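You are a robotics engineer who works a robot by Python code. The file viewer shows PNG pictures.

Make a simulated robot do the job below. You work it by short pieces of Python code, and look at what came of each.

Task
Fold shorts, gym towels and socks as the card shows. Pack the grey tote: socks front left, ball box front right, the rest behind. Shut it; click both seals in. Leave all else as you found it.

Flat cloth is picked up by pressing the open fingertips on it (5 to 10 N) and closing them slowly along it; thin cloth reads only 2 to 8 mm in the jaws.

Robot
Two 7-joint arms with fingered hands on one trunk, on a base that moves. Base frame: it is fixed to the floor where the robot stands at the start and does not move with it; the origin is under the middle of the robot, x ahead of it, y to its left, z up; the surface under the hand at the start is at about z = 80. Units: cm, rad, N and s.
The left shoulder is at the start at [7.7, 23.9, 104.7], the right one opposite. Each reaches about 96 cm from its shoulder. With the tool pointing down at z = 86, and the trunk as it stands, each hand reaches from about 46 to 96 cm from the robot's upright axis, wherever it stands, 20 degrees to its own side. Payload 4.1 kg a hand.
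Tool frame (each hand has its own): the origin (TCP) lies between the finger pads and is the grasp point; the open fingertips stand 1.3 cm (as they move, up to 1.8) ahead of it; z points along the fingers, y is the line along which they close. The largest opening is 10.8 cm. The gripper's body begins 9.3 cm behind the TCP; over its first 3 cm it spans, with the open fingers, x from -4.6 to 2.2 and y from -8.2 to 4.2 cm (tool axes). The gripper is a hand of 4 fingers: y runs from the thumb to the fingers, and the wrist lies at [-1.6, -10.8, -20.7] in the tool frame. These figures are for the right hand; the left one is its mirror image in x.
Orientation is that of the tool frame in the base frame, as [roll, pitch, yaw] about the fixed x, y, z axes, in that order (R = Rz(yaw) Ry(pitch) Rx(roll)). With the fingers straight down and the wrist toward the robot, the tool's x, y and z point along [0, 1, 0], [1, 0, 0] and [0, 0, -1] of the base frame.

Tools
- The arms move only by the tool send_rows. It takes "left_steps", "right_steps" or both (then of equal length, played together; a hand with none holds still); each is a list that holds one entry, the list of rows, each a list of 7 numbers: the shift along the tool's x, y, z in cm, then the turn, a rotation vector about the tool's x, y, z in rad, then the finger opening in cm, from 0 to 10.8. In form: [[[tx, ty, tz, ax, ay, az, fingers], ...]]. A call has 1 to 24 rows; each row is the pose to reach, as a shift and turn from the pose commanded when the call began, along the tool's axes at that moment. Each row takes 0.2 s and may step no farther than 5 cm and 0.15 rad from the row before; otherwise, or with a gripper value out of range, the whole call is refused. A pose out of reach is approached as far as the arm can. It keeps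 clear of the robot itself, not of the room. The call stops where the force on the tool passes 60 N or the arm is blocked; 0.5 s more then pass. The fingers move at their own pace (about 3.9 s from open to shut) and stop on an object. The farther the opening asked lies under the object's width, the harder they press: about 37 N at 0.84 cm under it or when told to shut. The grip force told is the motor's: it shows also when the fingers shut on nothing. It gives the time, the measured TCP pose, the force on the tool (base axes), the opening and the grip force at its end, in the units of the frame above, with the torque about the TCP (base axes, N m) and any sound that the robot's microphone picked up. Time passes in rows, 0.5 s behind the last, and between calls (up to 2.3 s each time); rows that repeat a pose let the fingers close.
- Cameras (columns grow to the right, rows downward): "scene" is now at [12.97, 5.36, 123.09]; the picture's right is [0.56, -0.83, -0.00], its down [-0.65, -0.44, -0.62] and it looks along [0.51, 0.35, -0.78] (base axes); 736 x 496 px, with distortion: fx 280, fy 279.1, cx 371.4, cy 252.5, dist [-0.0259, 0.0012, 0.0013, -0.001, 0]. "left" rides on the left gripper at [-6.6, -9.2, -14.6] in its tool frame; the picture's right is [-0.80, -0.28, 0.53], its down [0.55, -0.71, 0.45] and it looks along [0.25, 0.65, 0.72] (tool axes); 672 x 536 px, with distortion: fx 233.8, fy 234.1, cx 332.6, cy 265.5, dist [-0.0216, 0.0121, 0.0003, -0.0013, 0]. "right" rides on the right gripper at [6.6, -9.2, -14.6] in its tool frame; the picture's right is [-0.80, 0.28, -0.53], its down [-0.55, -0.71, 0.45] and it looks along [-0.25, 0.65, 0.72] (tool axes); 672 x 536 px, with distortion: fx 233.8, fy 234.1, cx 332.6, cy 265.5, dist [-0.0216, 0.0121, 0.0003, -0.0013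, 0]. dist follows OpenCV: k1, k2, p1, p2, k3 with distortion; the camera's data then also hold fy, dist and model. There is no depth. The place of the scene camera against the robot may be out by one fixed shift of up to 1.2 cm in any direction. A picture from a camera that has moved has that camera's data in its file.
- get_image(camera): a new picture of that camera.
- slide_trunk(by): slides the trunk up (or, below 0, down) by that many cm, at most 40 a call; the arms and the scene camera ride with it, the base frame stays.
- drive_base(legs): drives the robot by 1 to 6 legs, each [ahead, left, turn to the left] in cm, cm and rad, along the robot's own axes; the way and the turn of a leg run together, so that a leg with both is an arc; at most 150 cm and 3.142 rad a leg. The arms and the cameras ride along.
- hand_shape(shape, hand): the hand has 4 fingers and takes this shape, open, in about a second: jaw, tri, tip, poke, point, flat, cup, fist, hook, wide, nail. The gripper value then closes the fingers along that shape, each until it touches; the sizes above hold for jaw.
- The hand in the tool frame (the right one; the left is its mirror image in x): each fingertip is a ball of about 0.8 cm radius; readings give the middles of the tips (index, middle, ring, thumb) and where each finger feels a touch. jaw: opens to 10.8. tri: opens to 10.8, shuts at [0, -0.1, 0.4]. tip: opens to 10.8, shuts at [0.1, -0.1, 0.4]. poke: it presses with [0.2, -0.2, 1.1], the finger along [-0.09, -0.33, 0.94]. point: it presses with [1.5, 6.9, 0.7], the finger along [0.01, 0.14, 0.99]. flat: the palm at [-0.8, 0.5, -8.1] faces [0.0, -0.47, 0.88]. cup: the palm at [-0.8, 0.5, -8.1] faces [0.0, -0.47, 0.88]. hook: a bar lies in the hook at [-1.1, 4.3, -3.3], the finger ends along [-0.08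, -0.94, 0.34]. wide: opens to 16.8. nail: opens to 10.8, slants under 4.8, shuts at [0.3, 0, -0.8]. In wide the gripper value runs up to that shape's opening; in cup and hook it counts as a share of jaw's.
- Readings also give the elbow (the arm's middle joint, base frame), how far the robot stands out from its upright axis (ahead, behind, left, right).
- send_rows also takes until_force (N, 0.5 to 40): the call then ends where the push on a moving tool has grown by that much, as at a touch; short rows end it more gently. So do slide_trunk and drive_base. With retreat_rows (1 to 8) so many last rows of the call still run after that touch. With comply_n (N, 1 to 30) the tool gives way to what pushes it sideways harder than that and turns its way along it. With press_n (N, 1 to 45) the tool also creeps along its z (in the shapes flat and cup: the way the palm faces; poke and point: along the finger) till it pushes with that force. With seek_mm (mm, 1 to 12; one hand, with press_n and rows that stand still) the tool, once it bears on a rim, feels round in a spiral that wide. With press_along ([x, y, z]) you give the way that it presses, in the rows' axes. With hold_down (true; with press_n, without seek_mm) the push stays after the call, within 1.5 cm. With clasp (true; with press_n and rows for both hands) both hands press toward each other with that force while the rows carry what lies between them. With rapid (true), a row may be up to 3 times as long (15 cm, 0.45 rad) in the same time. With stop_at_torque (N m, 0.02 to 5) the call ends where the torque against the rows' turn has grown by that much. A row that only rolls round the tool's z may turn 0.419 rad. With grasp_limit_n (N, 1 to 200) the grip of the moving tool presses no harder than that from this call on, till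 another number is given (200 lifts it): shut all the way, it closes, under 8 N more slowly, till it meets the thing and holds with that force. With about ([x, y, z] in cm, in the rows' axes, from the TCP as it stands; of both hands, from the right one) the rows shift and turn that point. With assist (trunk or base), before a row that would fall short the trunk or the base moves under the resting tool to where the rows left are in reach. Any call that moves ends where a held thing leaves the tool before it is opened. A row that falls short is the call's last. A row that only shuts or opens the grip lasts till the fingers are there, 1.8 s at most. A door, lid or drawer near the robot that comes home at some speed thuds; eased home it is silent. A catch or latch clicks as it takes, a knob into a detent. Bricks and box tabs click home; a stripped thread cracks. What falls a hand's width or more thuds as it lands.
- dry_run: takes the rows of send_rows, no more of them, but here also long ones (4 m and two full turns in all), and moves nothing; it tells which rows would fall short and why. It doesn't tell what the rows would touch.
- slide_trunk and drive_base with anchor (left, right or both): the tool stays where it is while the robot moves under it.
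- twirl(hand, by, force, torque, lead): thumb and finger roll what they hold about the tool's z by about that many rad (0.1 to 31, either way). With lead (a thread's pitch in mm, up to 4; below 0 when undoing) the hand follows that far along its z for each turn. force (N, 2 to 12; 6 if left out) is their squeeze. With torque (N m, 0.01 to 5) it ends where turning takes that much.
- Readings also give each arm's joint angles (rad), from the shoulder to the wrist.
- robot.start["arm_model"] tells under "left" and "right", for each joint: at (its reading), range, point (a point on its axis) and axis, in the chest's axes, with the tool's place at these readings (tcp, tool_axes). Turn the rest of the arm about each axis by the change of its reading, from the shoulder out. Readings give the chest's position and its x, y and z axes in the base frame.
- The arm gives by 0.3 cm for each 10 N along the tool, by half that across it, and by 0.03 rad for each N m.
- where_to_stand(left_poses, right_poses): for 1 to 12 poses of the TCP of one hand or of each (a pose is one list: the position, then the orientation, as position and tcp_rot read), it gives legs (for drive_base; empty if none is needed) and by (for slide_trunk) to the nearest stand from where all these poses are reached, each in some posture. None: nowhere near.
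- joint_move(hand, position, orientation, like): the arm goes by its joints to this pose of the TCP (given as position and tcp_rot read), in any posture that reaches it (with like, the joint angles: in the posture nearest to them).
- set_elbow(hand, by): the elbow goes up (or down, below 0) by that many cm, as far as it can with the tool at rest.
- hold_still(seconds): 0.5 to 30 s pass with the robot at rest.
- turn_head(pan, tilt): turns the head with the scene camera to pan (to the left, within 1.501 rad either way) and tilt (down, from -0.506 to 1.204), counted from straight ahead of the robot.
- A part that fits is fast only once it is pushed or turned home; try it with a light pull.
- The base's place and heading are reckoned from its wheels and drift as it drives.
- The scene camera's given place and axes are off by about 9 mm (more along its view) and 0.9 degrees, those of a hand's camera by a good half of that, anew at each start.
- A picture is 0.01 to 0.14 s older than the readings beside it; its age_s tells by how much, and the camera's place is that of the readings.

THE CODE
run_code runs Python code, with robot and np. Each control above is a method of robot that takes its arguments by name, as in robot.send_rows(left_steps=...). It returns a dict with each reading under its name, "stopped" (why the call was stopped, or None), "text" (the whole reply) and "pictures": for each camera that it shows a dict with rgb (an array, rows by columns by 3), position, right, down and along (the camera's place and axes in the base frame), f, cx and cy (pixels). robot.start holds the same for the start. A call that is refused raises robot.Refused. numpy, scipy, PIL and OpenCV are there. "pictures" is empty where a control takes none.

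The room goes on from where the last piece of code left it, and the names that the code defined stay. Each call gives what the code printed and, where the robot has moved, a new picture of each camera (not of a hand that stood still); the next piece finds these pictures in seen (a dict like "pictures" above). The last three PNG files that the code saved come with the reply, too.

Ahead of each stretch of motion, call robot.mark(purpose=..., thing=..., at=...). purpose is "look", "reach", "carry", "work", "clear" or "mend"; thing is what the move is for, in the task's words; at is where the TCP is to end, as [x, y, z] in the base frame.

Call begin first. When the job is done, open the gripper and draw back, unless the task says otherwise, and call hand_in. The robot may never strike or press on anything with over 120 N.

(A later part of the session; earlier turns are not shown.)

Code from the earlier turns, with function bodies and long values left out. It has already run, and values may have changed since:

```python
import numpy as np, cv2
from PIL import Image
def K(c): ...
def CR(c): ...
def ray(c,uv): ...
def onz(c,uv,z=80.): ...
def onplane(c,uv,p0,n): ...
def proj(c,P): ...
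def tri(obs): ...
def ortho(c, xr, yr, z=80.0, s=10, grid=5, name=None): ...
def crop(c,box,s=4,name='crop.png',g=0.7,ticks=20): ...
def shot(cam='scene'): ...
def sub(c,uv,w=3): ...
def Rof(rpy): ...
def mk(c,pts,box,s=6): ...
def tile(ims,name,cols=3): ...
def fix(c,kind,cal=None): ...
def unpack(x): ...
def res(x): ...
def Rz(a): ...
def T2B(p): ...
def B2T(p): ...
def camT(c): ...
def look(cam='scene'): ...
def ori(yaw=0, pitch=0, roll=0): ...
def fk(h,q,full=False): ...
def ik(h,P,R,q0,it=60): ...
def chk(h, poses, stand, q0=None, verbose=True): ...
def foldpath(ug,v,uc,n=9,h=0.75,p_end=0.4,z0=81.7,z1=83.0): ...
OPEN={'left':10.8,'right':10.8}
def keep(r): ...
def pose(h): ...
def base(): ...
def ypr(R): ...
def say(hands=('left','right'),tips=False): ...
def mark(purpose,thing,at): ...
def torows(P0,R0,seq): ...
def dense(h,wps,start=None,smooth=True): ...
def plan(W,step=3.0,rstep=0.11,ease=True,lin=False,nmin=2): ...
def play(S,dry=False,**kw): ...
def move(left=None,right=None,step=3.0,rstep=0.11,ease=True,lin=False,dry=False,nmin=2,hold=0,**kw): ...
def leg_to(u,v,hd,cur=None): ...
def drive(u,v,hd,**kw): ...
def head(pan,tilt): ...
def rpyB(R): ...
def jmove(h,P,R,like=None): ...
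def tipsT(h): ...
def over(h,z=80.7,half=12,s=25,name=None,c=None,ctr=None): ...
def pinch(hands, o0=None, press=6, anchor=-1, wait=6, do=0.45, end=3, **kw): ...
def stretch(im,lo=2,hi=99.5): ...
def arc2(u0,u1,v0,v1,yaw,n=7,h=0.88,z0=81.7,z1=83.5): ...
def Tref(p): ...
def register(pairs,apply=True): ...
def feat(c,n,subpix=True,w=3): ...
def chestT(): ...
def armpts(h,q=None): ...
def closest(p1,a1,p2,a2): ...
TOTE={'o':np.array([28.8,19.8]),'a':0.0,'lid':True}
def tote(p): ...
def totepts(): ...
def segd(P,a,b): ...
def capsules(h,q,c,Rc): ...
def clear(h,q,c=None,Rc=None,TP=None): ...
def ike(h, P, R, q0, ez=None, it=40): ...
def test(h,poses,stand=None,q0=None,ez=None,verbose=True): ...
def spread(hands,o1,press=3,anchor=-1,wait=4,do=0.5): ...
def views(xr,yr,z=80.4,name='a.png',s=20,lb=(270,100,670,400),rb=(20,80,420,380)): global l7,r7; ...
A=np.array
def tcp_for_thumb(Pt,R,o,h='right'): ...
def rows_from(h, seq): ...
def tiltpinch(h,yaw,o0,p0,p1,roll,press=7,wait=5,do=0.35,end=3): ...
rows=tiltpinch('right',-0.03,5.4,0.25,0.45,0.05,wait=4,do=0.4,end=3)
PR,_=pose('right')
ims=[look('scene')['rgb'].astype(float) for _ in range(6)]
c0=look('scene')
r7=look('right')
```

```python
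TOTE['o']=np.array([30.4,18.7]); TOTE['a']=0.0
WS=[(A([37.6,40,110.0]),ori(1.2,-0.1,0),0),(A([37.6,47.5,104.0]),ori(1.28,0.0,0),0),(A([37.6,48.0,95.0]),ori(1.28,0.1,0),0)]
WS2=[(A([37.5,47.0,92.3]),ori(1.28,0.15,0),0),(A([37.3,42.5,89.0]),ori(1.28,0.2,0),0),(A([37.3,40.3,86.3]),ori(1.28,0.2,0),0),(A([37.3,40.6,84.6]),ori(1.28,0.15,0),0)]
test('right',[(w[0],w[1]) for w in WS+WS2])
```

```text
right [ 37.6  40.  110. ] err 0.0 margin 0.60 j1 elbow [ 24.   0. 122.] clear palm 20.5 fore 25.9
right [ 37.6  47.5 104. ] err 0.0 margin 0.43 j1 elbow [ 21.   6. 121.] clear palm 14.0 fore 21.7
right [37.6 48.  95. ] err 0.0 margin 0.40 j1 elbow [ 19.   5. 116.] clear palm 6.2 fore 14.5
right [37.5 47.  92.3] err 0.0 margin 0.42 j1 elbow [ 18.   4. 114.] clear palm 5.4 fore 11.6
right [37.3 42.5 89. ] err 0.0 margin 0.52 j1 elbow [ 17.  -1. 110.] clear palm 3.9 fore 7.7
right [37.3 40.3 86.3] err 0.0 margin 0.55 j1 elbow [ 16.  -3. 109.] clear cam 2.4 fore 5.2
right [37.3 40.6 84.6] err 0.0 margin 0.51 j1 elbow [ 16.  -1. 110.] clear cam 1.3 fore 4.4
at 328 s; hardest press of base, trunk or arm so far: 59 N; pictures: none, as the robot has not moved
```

```python
move(right=WS,step=2.2,rstep=0.08)
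say(['right'])
c0=look('scene'); r7=look('right')
tile([stretch(crop(r7,(120,150,450,480),s=3,name=None,g=0.7)),stretch(crop(c0,(290,110,450,270),s=6,name=None,g=0.7))],'a.png',2)
```

```text
t 332.0 stopped None base [-23.45  13.55   0.18 134.95]
  right [37.62 48.04 95.  ] ypr [ 1.28  0.1  -0.  ] open 0.91 grip 17.8 F [0.1 0.8 0.4] q [ 1.02 -0.   -1.02  1.13  0.82 -0.86  0.07] elb [ 18.   5. 115.]
  >> right joints allow a turn about the tool's z of: [1.047, -0.524]
  >> hardest press of base, trunk or arm so far: 59 N
  >> stops so far: 2
at 332 s; hardest press of base, trunk or arm so far: 59 N; pictures: scene, right, a.png
```

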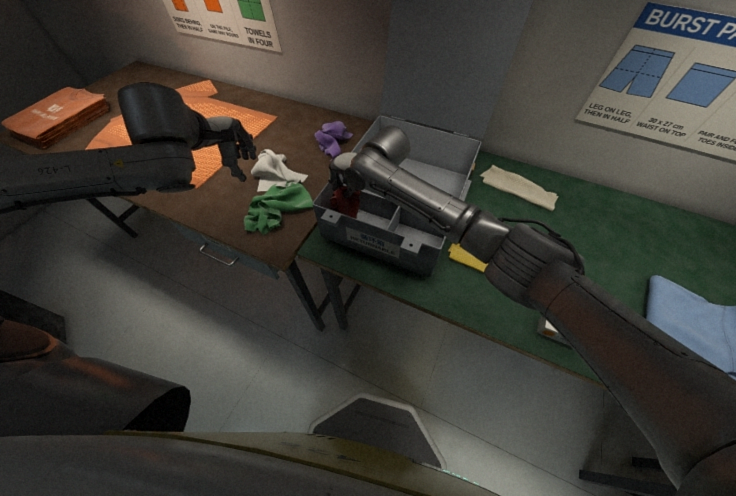

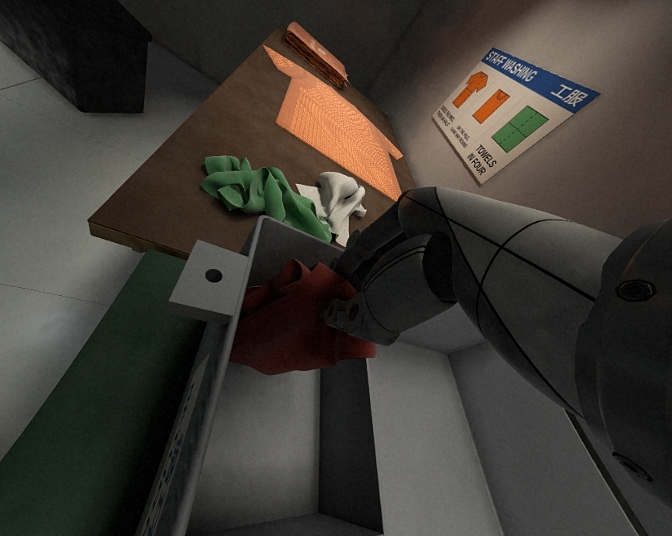

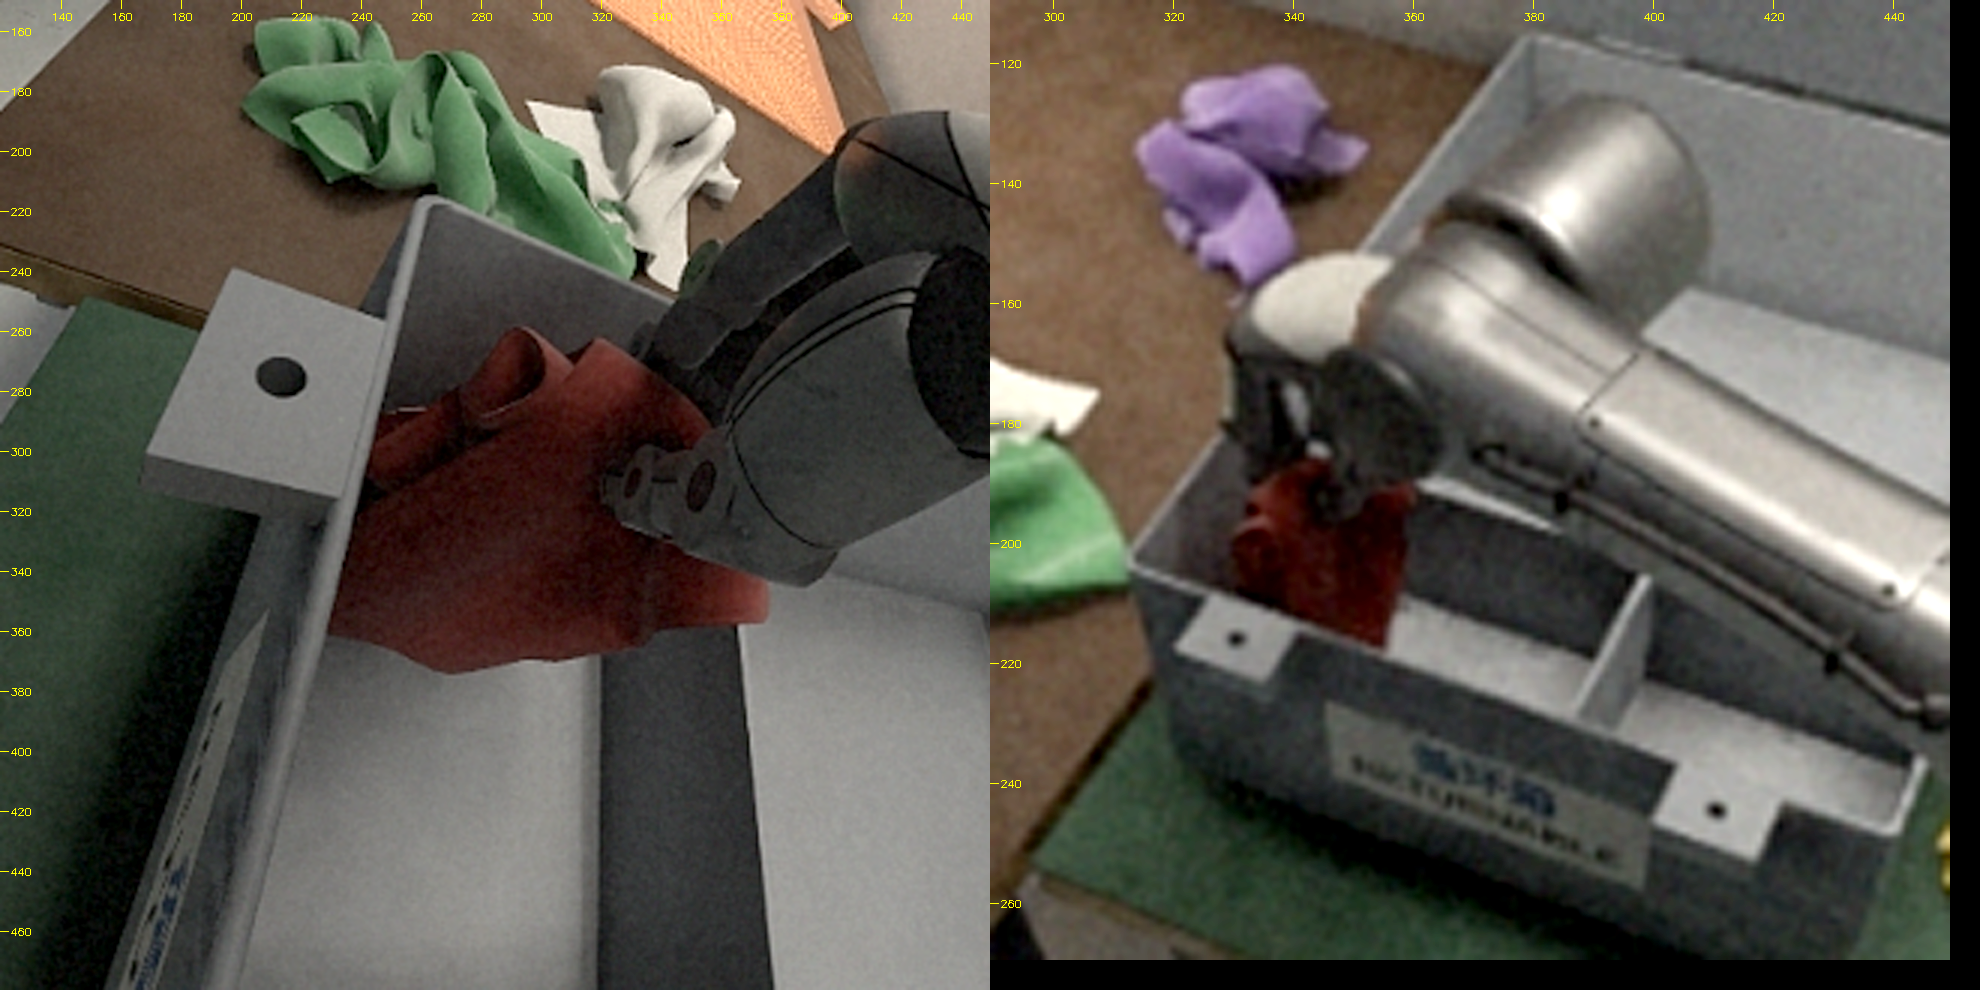

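```python
move(right=WS2,step=1.0,until_force=12)
say(['right'])
c0=look('scene'); r7=look('right')
tile([stretch(crop(r7,(120,120,450,450),s=3,name=None,g=0.6)),stretch(crop(c0,(290,130,450,290),s=6,name=None,g=0.7))],'a.png',2)
```

```text
t 340.1 stopped None base [-23.45  13.55   0.18 134.93]
  right [37.27 40.68 84.57] ypr [1.28 0.15 0.  ] open 0.96 grip 18.2 F [-0.3 -0.2  2. ] q [ 0.82  0.11 -1.07  1.17  0.81 -0.67 -0.05] elb [ 16.  -1. 110.]
  >> right joints allow a turn about the tool's z of: [0.873, -0.698]
  >> hardest press of base, trunk or arm so far: 59 N
  >> stops so far: 2
at 340 s; hardest press of base, trunk or arm so far: 59 N; pictures: scene, right, a.png
```

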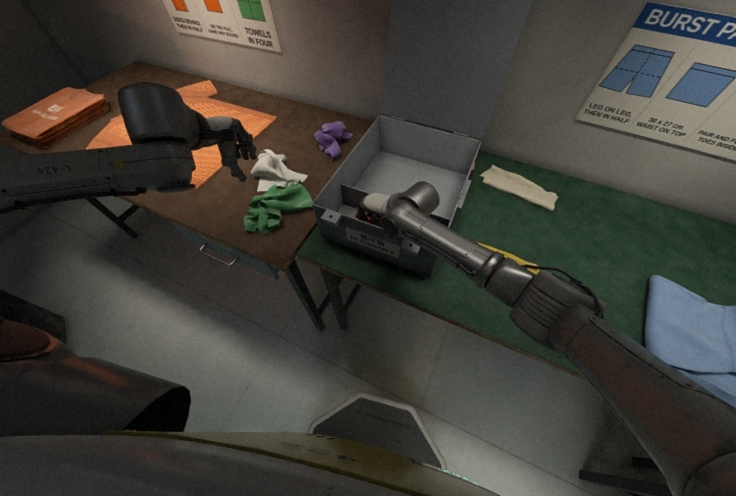

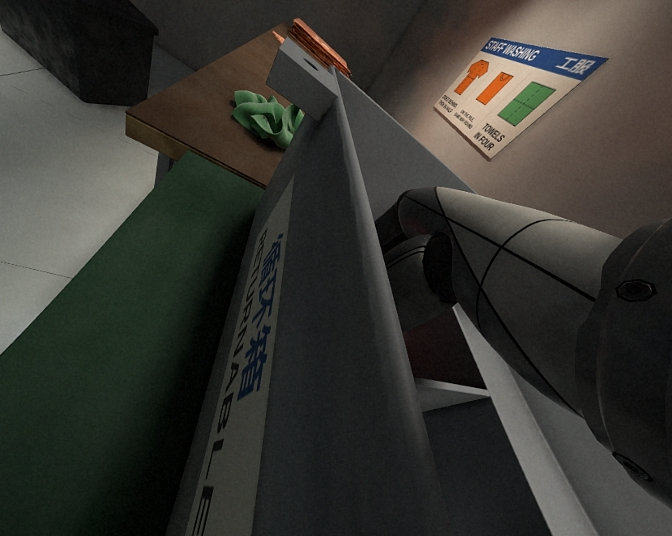

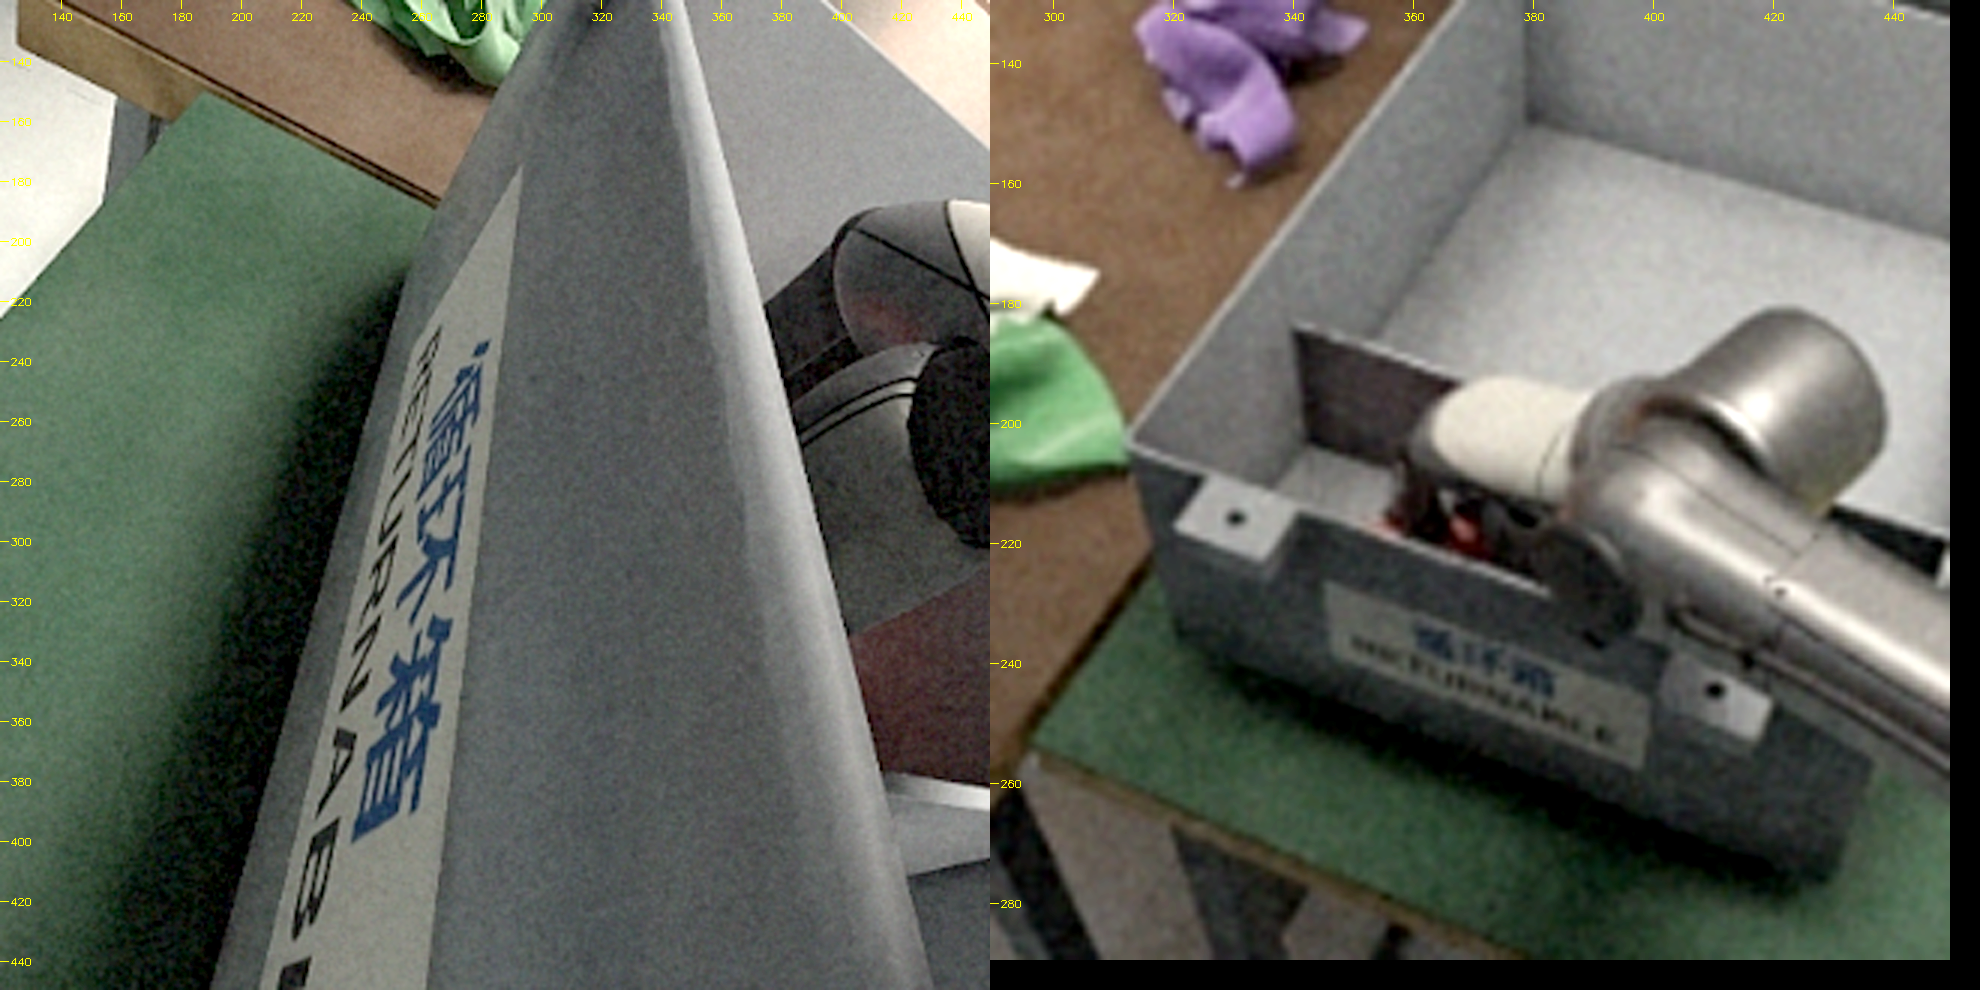

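```python
mark('clear','socks',(39,34,103))
Rc=ori(1.28,0.15,0)
move(right=[(A([37.3,40.6,84.6]),Rc,2.0),(A([37.2,40.2,84.7]),Rc,4.8)],step=0.1,hold=2)
move(right=[(A([37.4,40.2,88.5]),ori(1.28,0.1,0),5.2),(A([39.0,39.5,97]),ori(1.2,0.0,0),6.0),(A([41.5,36,103]),ori(0.95,-0.1,0),6.5)],step=2.0)
say(['right'])
c0=look('scene'); r7=look('right')
tile([stretch(crop(r7,(120,120,450,450),s=3,name=None,g=0.6)),stretch(ortho(r7,(28,48),(32,56),z=82,s=40,grid=2))],'a.png',2)
```

```text
t 346.7 stopped None base [-23.45  13.55   0.18 134.9 ]
  right [ 41.47  35.93 103.03] ypr [ 0.95 -0.1   0.  ] open 6.34 grip 0.2 F [-0.1  0.4  0.6] q [ 1.05  0.23 -0.94  1.45  0.78 -1.29  0.43] elb [ 22.  -3. 118.]
  >> right joints allow a turn about the tool's z of: [1.745, -1.222]
  >> hardest press of base, trunk or arm so far: 59 N
  >> stops so far: 2
at 347 s; hardest press of base, trunk or arm so far: 59 N; pictures: scene, right, a.png
```

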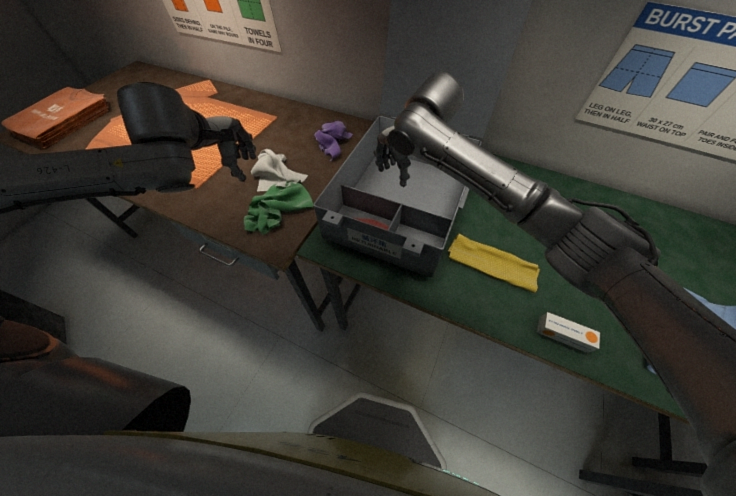

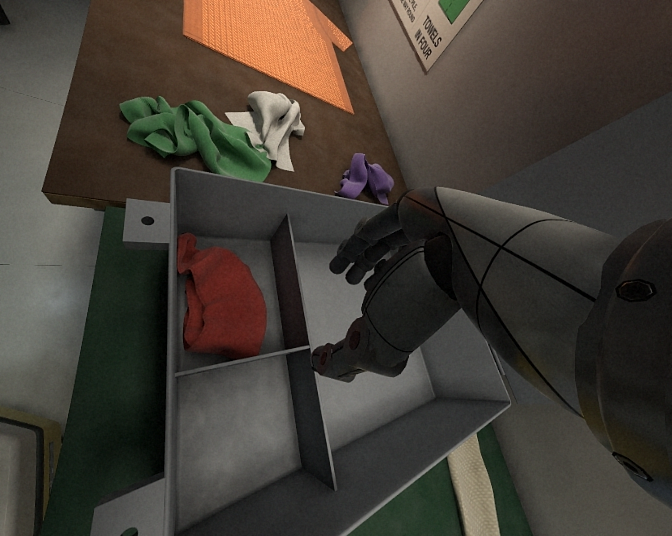

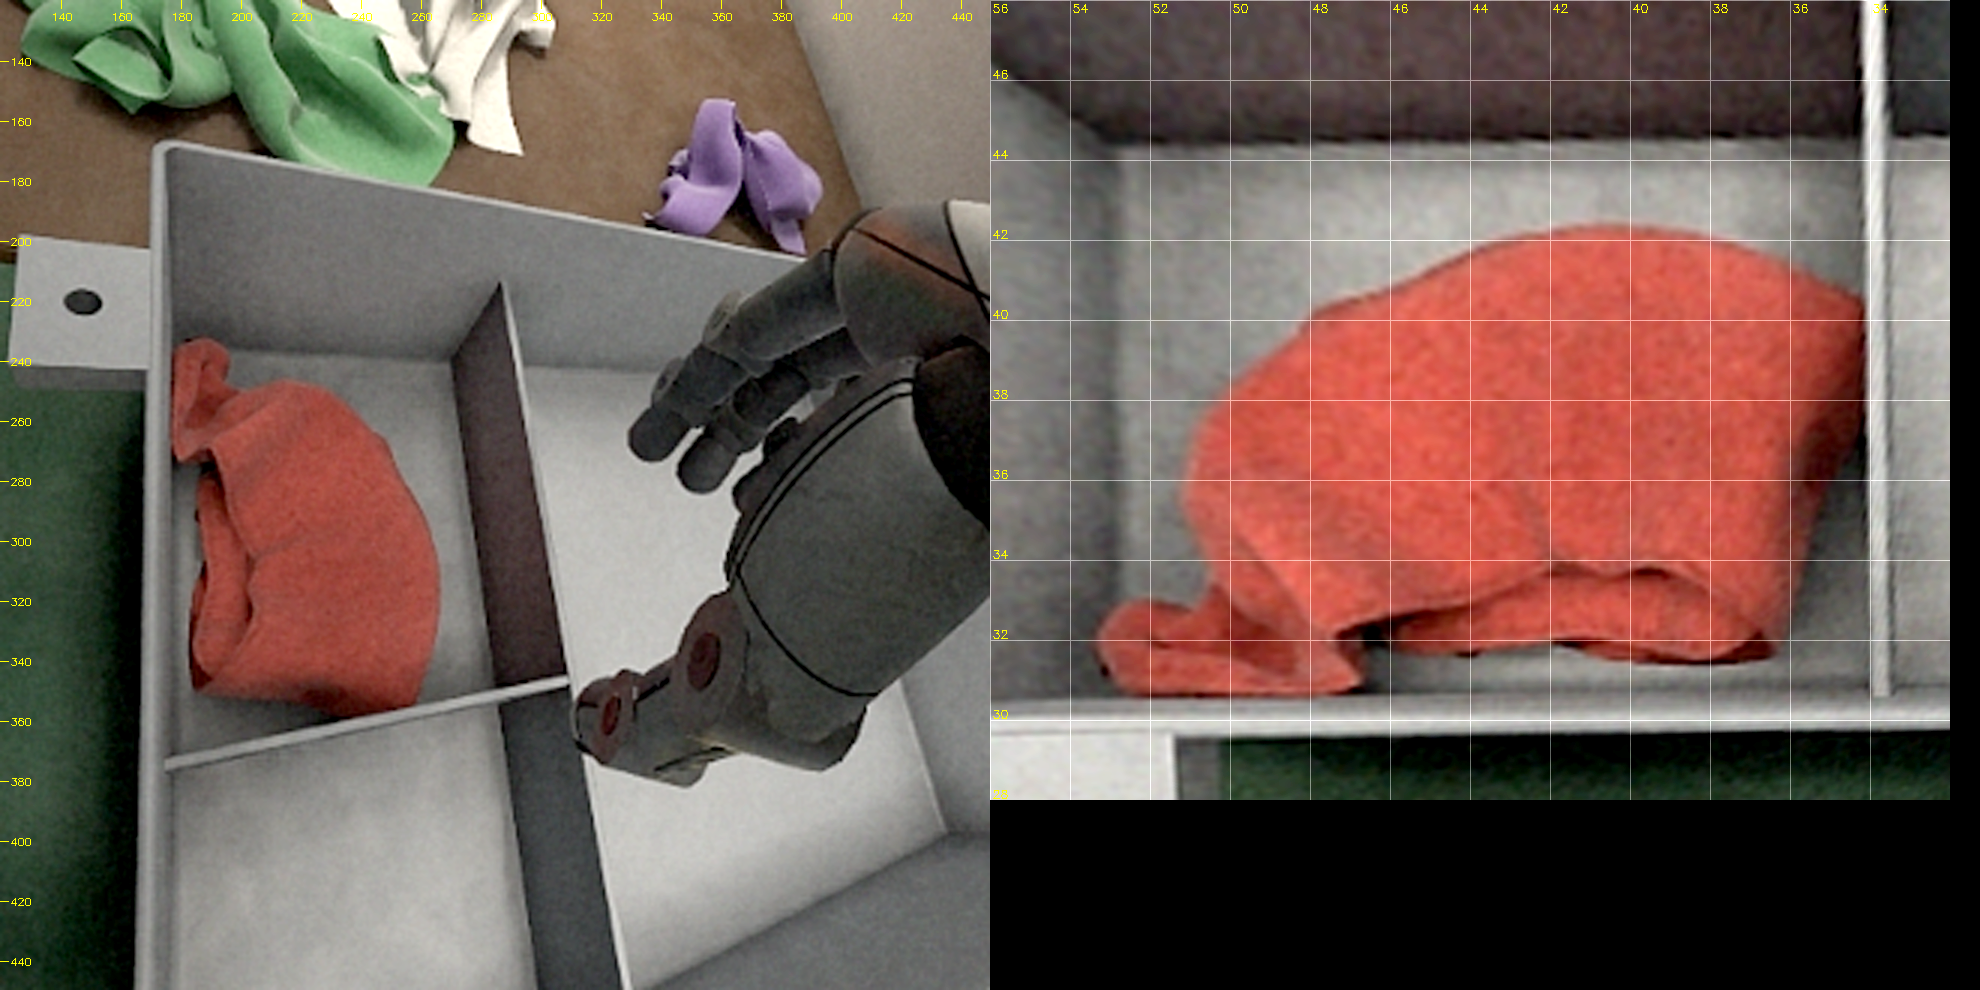

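```python
def avg(cam,n=4):
    c=look(cam); ims=[c['rgb'].astype(float)]+[look(cam)['rgb'].astype(float) for _ in range(n-1)]
    c['rgb']=np.mean(ims,0).astype(np.uint8); return c
r7=avg('right',5); l7=avg('left',3)
tile([stretch(crop(r7,(165,220,285,370),s=7,name=None,g=0.55)),stretch(crop(l7,(470,200,672,340),s=5,name=None,g=0.6))],'a.png',2)
```

```text
at 347 s; hardest press of base, trunk or arm so far: 59 N; pictures: none, as the robot has not moved
```

View a.png

```text
The path a.png is not an absolute path, it should start with `/`. Maybe you meant /a.png?
```

```python
import os
print(os.getcwd())
tile([stretch(crop(r7,(165,220,285,370),s=7,name=None,g=0.55)),stretch(crop(l7,(470,200,672,340),s=5,name=None,g=0.6))],'z1.png',2)
```

```text
/workdir/runs/start0
at 347 s; hardest press of base, trunk or arm so far: 59 N; pictures: none, as the robot has not moved
```

```python
print([(f,os.path.getsize(f)) for f in os.listdir('.') if f.endswith('.png')][-12:], os.path.exists('z1.png'), os.path.getsize('z1.png') if os.path.exists('z1.png') else None)
im=stretch(crop(r7,(165,220,285,370),s=6,name=None,g=0.55)); print(type(im), np.asarray(im).shape)
Image.fromarray(np.asarray(im)).save('z2.png')
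```

```text
[('a.png', 1043746), ('o0.png', 892074), ('c.png', 372933), ('s.png', 1450360), ('s2.png', 1572987), ('z1.png', 1043746), ('o1.png', 867698), ('card.png', 573118), ('o.png', 785600), ('b.png', 1276929)] True 1043746
<class 'numpy.ndarray'> (900, 720, 3)
at 347 s; hardest press of base, trunk or arm so far: 59 N; pictures: z2.png
```

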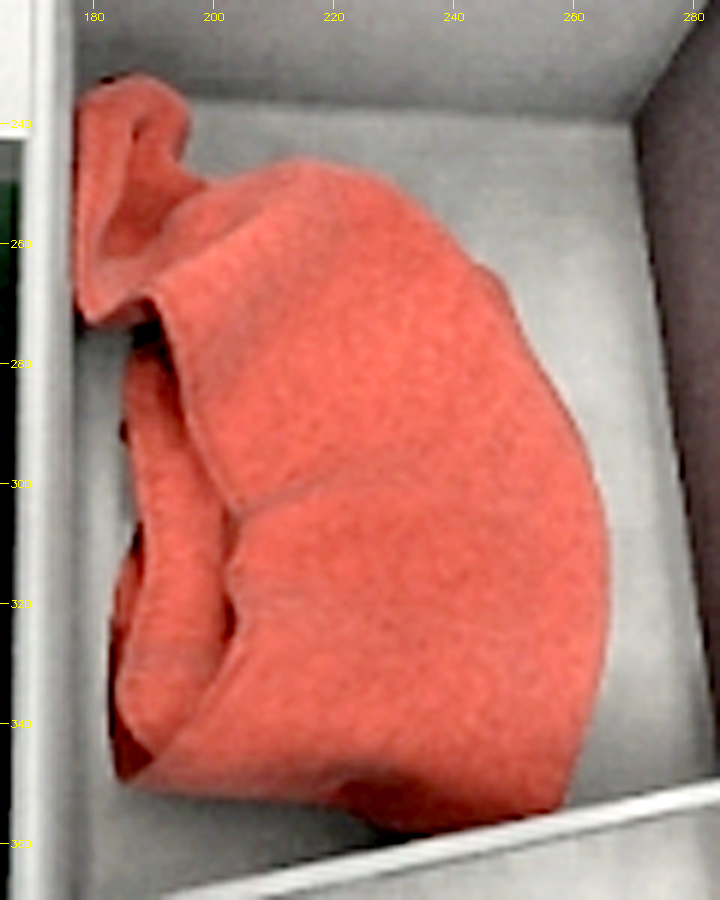

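```python
tile([stretch(ortho(r7,(24,50),(16,58),z=94.9,s=22,grid=2)),stretch(ortho(r7,(24,50),(16,58),z=89.1,s=22,grid=2))],'z3.png',2)
print(r7['position'])
```

```text
[ 31.7   32.96 118.21]
at 347 s; hardest press of base, trunk or arm so far: 59 N; pictures: z3.png
```

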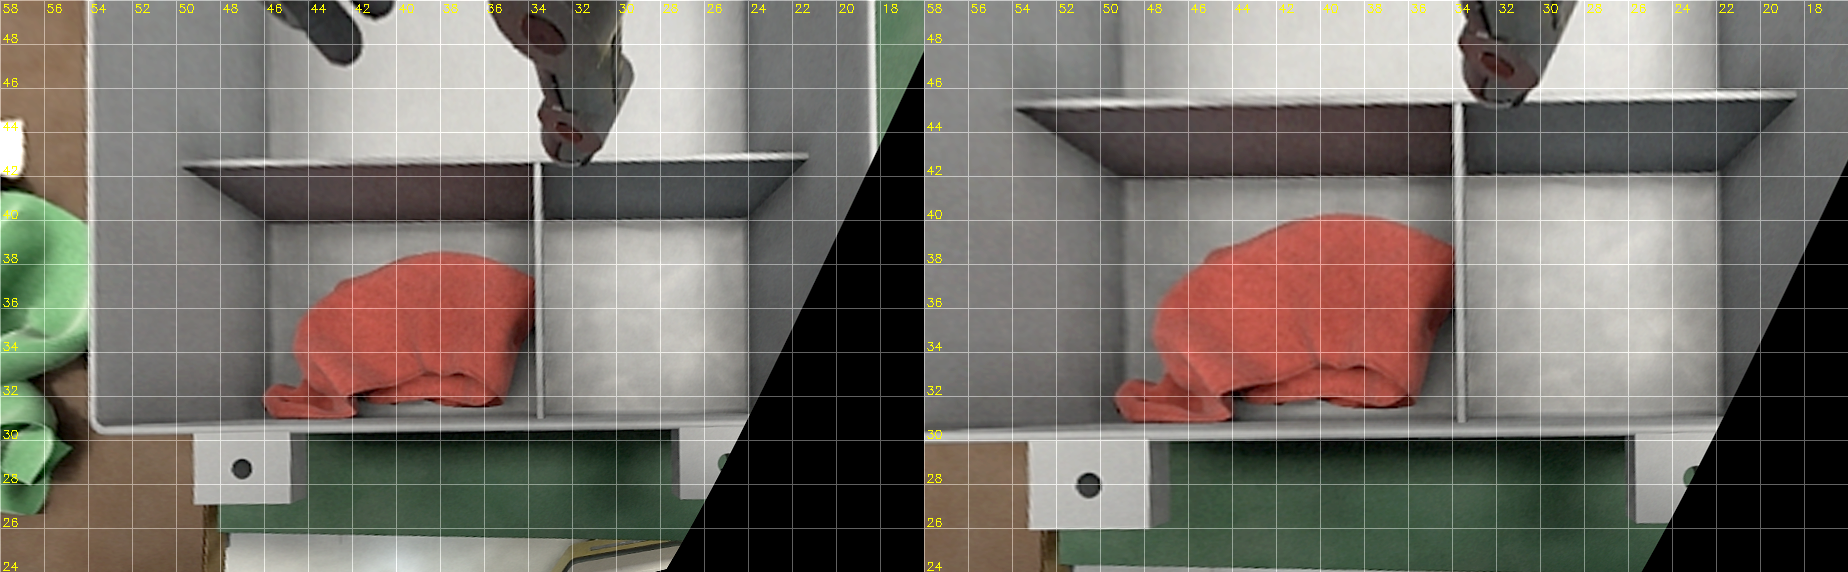

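```python
TOTE['o']=np.array([30.6,18.15]); TOTE['a']=0.011
Rh=ori(1.7,0.03,0.06)
Ph=tcp_for_thumb([36.8,44.4,82.7],Rh,4.0); print(Ph)
seqH=[(Ph+[0,-1,15],Rh),(Ph,Rh),(Ph+[0.2,-1.6,0],ori(1.7,-0.12,0.06)),(A([37,42,90]),ori(1.6,0,0.05)),(A([37.3,37,95]),ori(1.5,0.1,0.03)),(A([37.3,47,84.5]),ori(1.6,-0.2,0.03))]
test('right',seqH)
for stand in [(-23.45,13.55,0.18,128),(-19,16,0.3,132)]:
    print(stand); test('right',seqH,stand=stand)
test('left',[(A([37,63,108]),ori(-0.6,0.0,0))])
```

```text
[36.16 47.13 83.1 ]
right [36.16 46.13 98.1 ] err 0.0 margin 0.41 j1 elbow [ 21.   7. 121.] clear palm 8.8 fore 20.4
right [36.16 47.13 83.1 ] err 5.6 margin 0.23 j1 elbow [ 16.  12. 117.] clear palm -0.1 fore 6.0
right [36.36 45.53 83.1 ] err 5.8 margin 0.25 j1 elbow [ 17.  12. 118.] clear palm 0.0 fore 6.6
right [37. 42. 90.] err 0.0 margin 0.51 j1 elbow [ 22.   3. 120.] clear palm 5.0 fore 13.5
right [37.3 37.  95. ] err 0.0 margin 0.79 j1 elbow [ 25.  -7. 122.] clear palm 7.6 fore 15.7
right [37.3 47.  84.5] err 5.8 margin 0.01 j1 elbow [ 12.  20. 122.] clear palm 2.4 fore 9.3
(-23.45, 13.55, 0.18, 128)
right [36.16 46.13 98.1 ] err 0.0 margin 0.47 j1 elbow [ 23.   6. 116.] clear palm 8.8 fore 17.4
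right [36.16 47.13 83.1 ] err 0.0 margin 0.23 j1 elbow [ 17.  13. 114.] clear cam 1.2 fore 8.3
right [36.36 45.53 83.1 ] err 0.0 margin 0.16 j1 elbow [ 16.  16. 116.] clear cam 2.4 fore 9.0
right [37. 42. 90.] err 0.0 margin 0.46 j1 elbow [ 20.   3. 109.] clear palm 5.0 fore 10.5
right [37.3 37.  95. ] err 0.0 margin 0.63 j1 elbow [ 20.  -4. 107.] clear palm 7.7 fore 12.7
right [37.3 47.  84.5] err 1.4 margin 0.05 j1 elbow [ 13.  20. 119.] clear palm 1.4 fore 9.7
(-19, 16, 0.3, 132)
right [36.16 46.13 98.1 ] err 0.0 margin 0.69 j1 elbow [ 29.   3. 114.] clear palm 8.8 fore 15.9
right [36.16 47.13 83.1 ] err 0.0 margin 0.55 j1 elbow [ 25.   6. 109.] clear cam 1.2 fore 6.7
right [36.36 45.53 83.1 ] err 0.0 margin 0.54 j1 elbow [ 25.   7. 111.] clear cam 2.4 fore 7.5
right [37. 42. 90.] err 0.0 margin 0.74 j1 elbow [ 27.  -1. 110.] clear palm 5.0 fore 10.7
right [37.3 37.  95. ] err 0.0 margin 0.73 j3 elbow [ 27.  -8. 110.] clear palm 7.7 fore 13.5
right [37.3 47.  84.5] err 0.0 margin 0.50 j1 elbow [ 25.  10. 113.] clear palm 0.6 fore 8.5
left [ 37.  63. 108.] err 0.0 margin 0.86 j3 elbow [ -5.  74. 134.] clear palm 19.2 fore 32.2
at 347 s; hardest press of base, trunk or arm so far: 59 N; pictures: none, as the robot has not moved
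```

```python
test('right',seqH,stand=(-18,17,0.3,135))
mark('mend','socks',Ph)
drive(-18,17,0.3)
say()
move(right=[(A([36.6,46.0,99.0]),ori(1.7,0.03,0.06),4.0)],left=[(A([36,65,108]),ori(-0.6,0.0,0),4.8)],step=2.5)
say()
r7=avg('right',2); l7=avg('left',2)
tile([stretch(ortho(r7,(24,50),(28,58),z=94.9,s=22,grid=2)),stretch(ortho(r7,(26,48),(30,56),z=82,s=26,grid=2)),stretch(ortho(l7,(26,48),(30,56),z=82,s=26,grid=2))],'z3.png',3)
```

```text
right [36.16 46.13 98.1 ] err 0.0 margin 0.70 j1 elbow [ 29.   3. 116.] clear palm 8.8 fore 16.7
right [36.16 47.13 83.1 ] err 0.0 margin 0.55 j1 elbow [ 25.   7. 111.] clear cam 1.2 fore 6.9
right [36.36 45.53 83.1 ] err 0.0 margin 0.54 j1 elbow [ 25.   8. 112.] clear cam 2.4 fore 7.5
right [37. 42. 90.] err 0.0 margin 0.74 j1 elbow [ 27.  -1. 112.] clear palm 5.0 fore 11.4
right [37.3 37.  95. ] err 0.0 margin 0.72 j3 elbow [ 27.  -8. 112.] clear palm 7.7 fore 14.0
right [37.3 47.  84.5] err 0.0 margin 0.50 j1 elbow [ 26.  10. 114.] clear palm 0.6 fore 8.5
t 348.4 stopped None base [-18.33  17.12   0.3  134.9 ]
  left [ 23.09  73.97 109.12] ypr [ 0.56  0.09 -0.04] open 4.71 grip 0.0 F [-1.1 -1.6 -0.3] q [ 0.38  1.51 -0.69  2.28  0.58 -1.07  1.42] elb [-21.  80. 133.]
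  right [ 43.55  47.4  103.07] ypr [ 1.07 -0.1  -0.  ] open 6.37 grip 0.0 F [0.9 0.4 0.7] q [ 1.05  0.23 -0.94  1.45  0.77 -1.29  0.44] elb [ 29.   7. 118.]
  >> hardest press of base, trunk or arm so far: 59 N
  >> stops so far: 2
t 351.4 stopped None base [-18.34  17.1    0.3  134.9 ]
  left [ 36.03  64.96 107.96] ypr [-0.6  0.   0. ] open 4.71 grip 0.0 F [-0.1 -0.6 -0.3] q [ 0.91  1.22 -0.92  1.84  1.53 -0.9  -0.16] elb [ -6.  79. 131.]
  right [36.6  45.99 98.93] ypr [1.7  0.03 0.06] open 3.87 grip 0.1 F [-0.2  0.2 -0.1] q [ 0.95  0.31 -0.94  1.56  1.16 -1.13 -0.21] elb [ 29.   3. 115.]
  >> left joints allow a turn about the tool's z of: [2.967, -2.793]
  >> right joints allow a turn about the tool's z of: [2.094, -1.222]
  >> hardest press of base, trunk or arm so far: 59 N
  >> stops so far: 2
at 351 s; hardest press of base, trunk or arm so far: 59 N; pictures: scene, right, left
```

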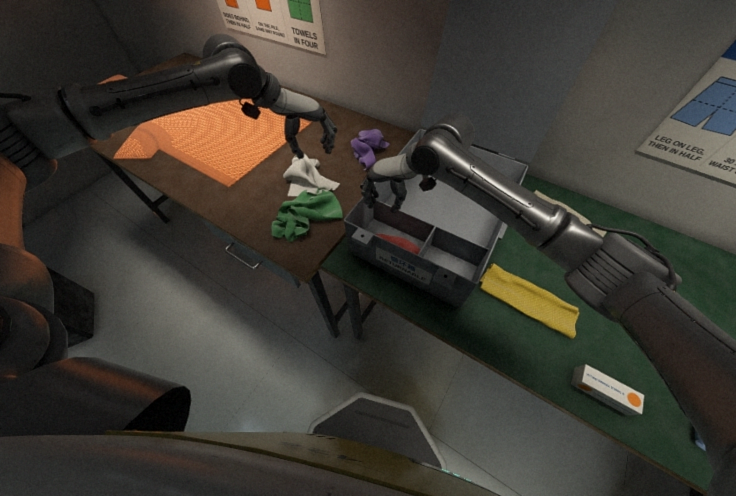

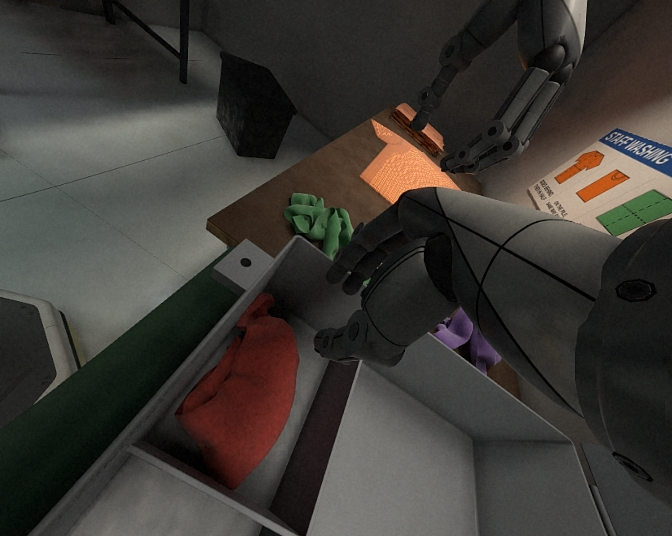

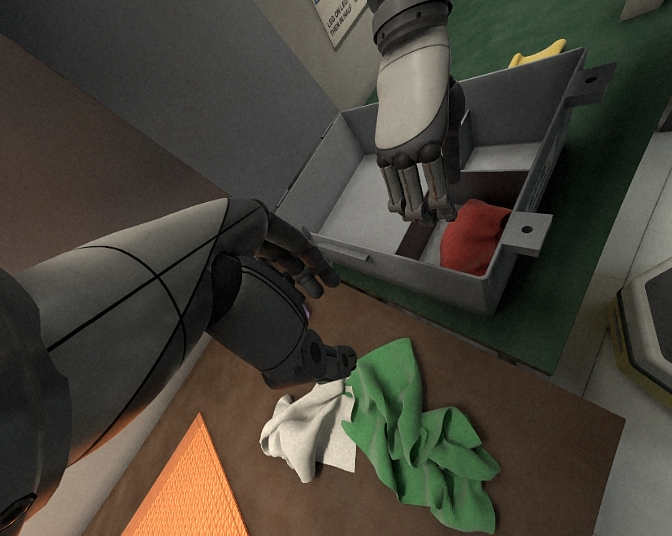

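```python
tile([stretch(ortho(r7,(24,50),(28,58),z=94.9,s=20,grid=2)),stretch(ortho(r7,(26,48),(30,56),z=82,s=24,grid=2)),stretch(ortho(l7,(26,48),(30,56),z=82,s=24,grid=2)),stretch(crop(r7,(165,280,315,495),s=3,name=None,g=0.6))],'z3.png',2)
```

```text
at 351 s; hardest press of base, trunk or arm so far: 59 N; pictures: z3.png
```

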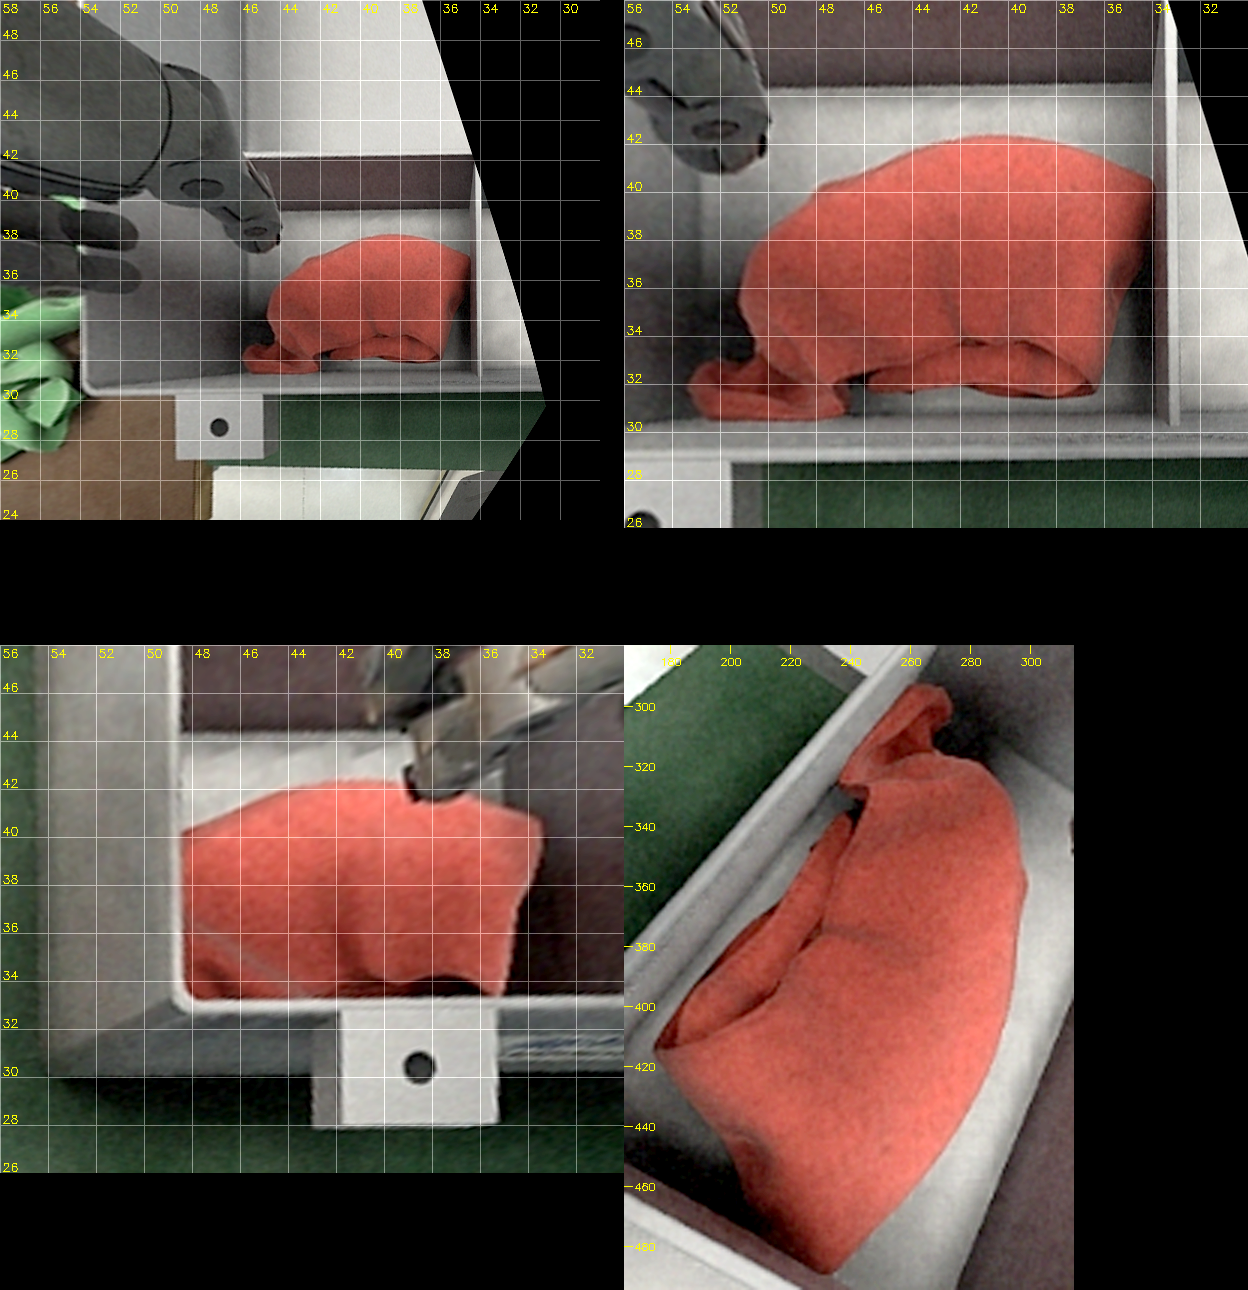

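```python
Ph=A([36.5,47.1,83.2])
move(right=[(A([36.5,46.8,91.0]),Rh,4.0)],step=2.0)
move(right=[(Ph,Rh,4.0)],step=0.8,until_force=8)
say(['right'],tips=True)
r7=avg('right',2); l7=avg('left',2)
tile([stretch(crop(r7,(200,180,440,420),s=4,name=None,g=0.55)),stretch(crop(l7,(380,140,560,320),s=5,name=None,g=0.6))],'z3.png',2)
```

```text
t 356.7 stopped None base [-18.34  17.1    0.3  134.9 ]
  right [36.49 47.06 83.18] ypr [1.7  0.03 0.06] open 3.93 grip 0.1 F [-0.1 -0.1  0.5] q [ 0.84  0.15 -1.03  1.18  1.15 -0.9  -0.49] elb [ 24.   6. 111.]
    tips [[0.91, 2.82, 0.52], [-0.96, 2.82, 0.43], [-2.78, 2.95, 0.04], [-0.18, -2.91, 0.31]]
  >> right joints allow a turn about the tool's z of: [1.396, -0.524]
  >> hardest press of base, trunk or arm so far: 59 N
  >> stops so far: 2
at 357 s; hardest press of base, trunk or arm so far: 59 N; pictures: scene, right, z3.png
```

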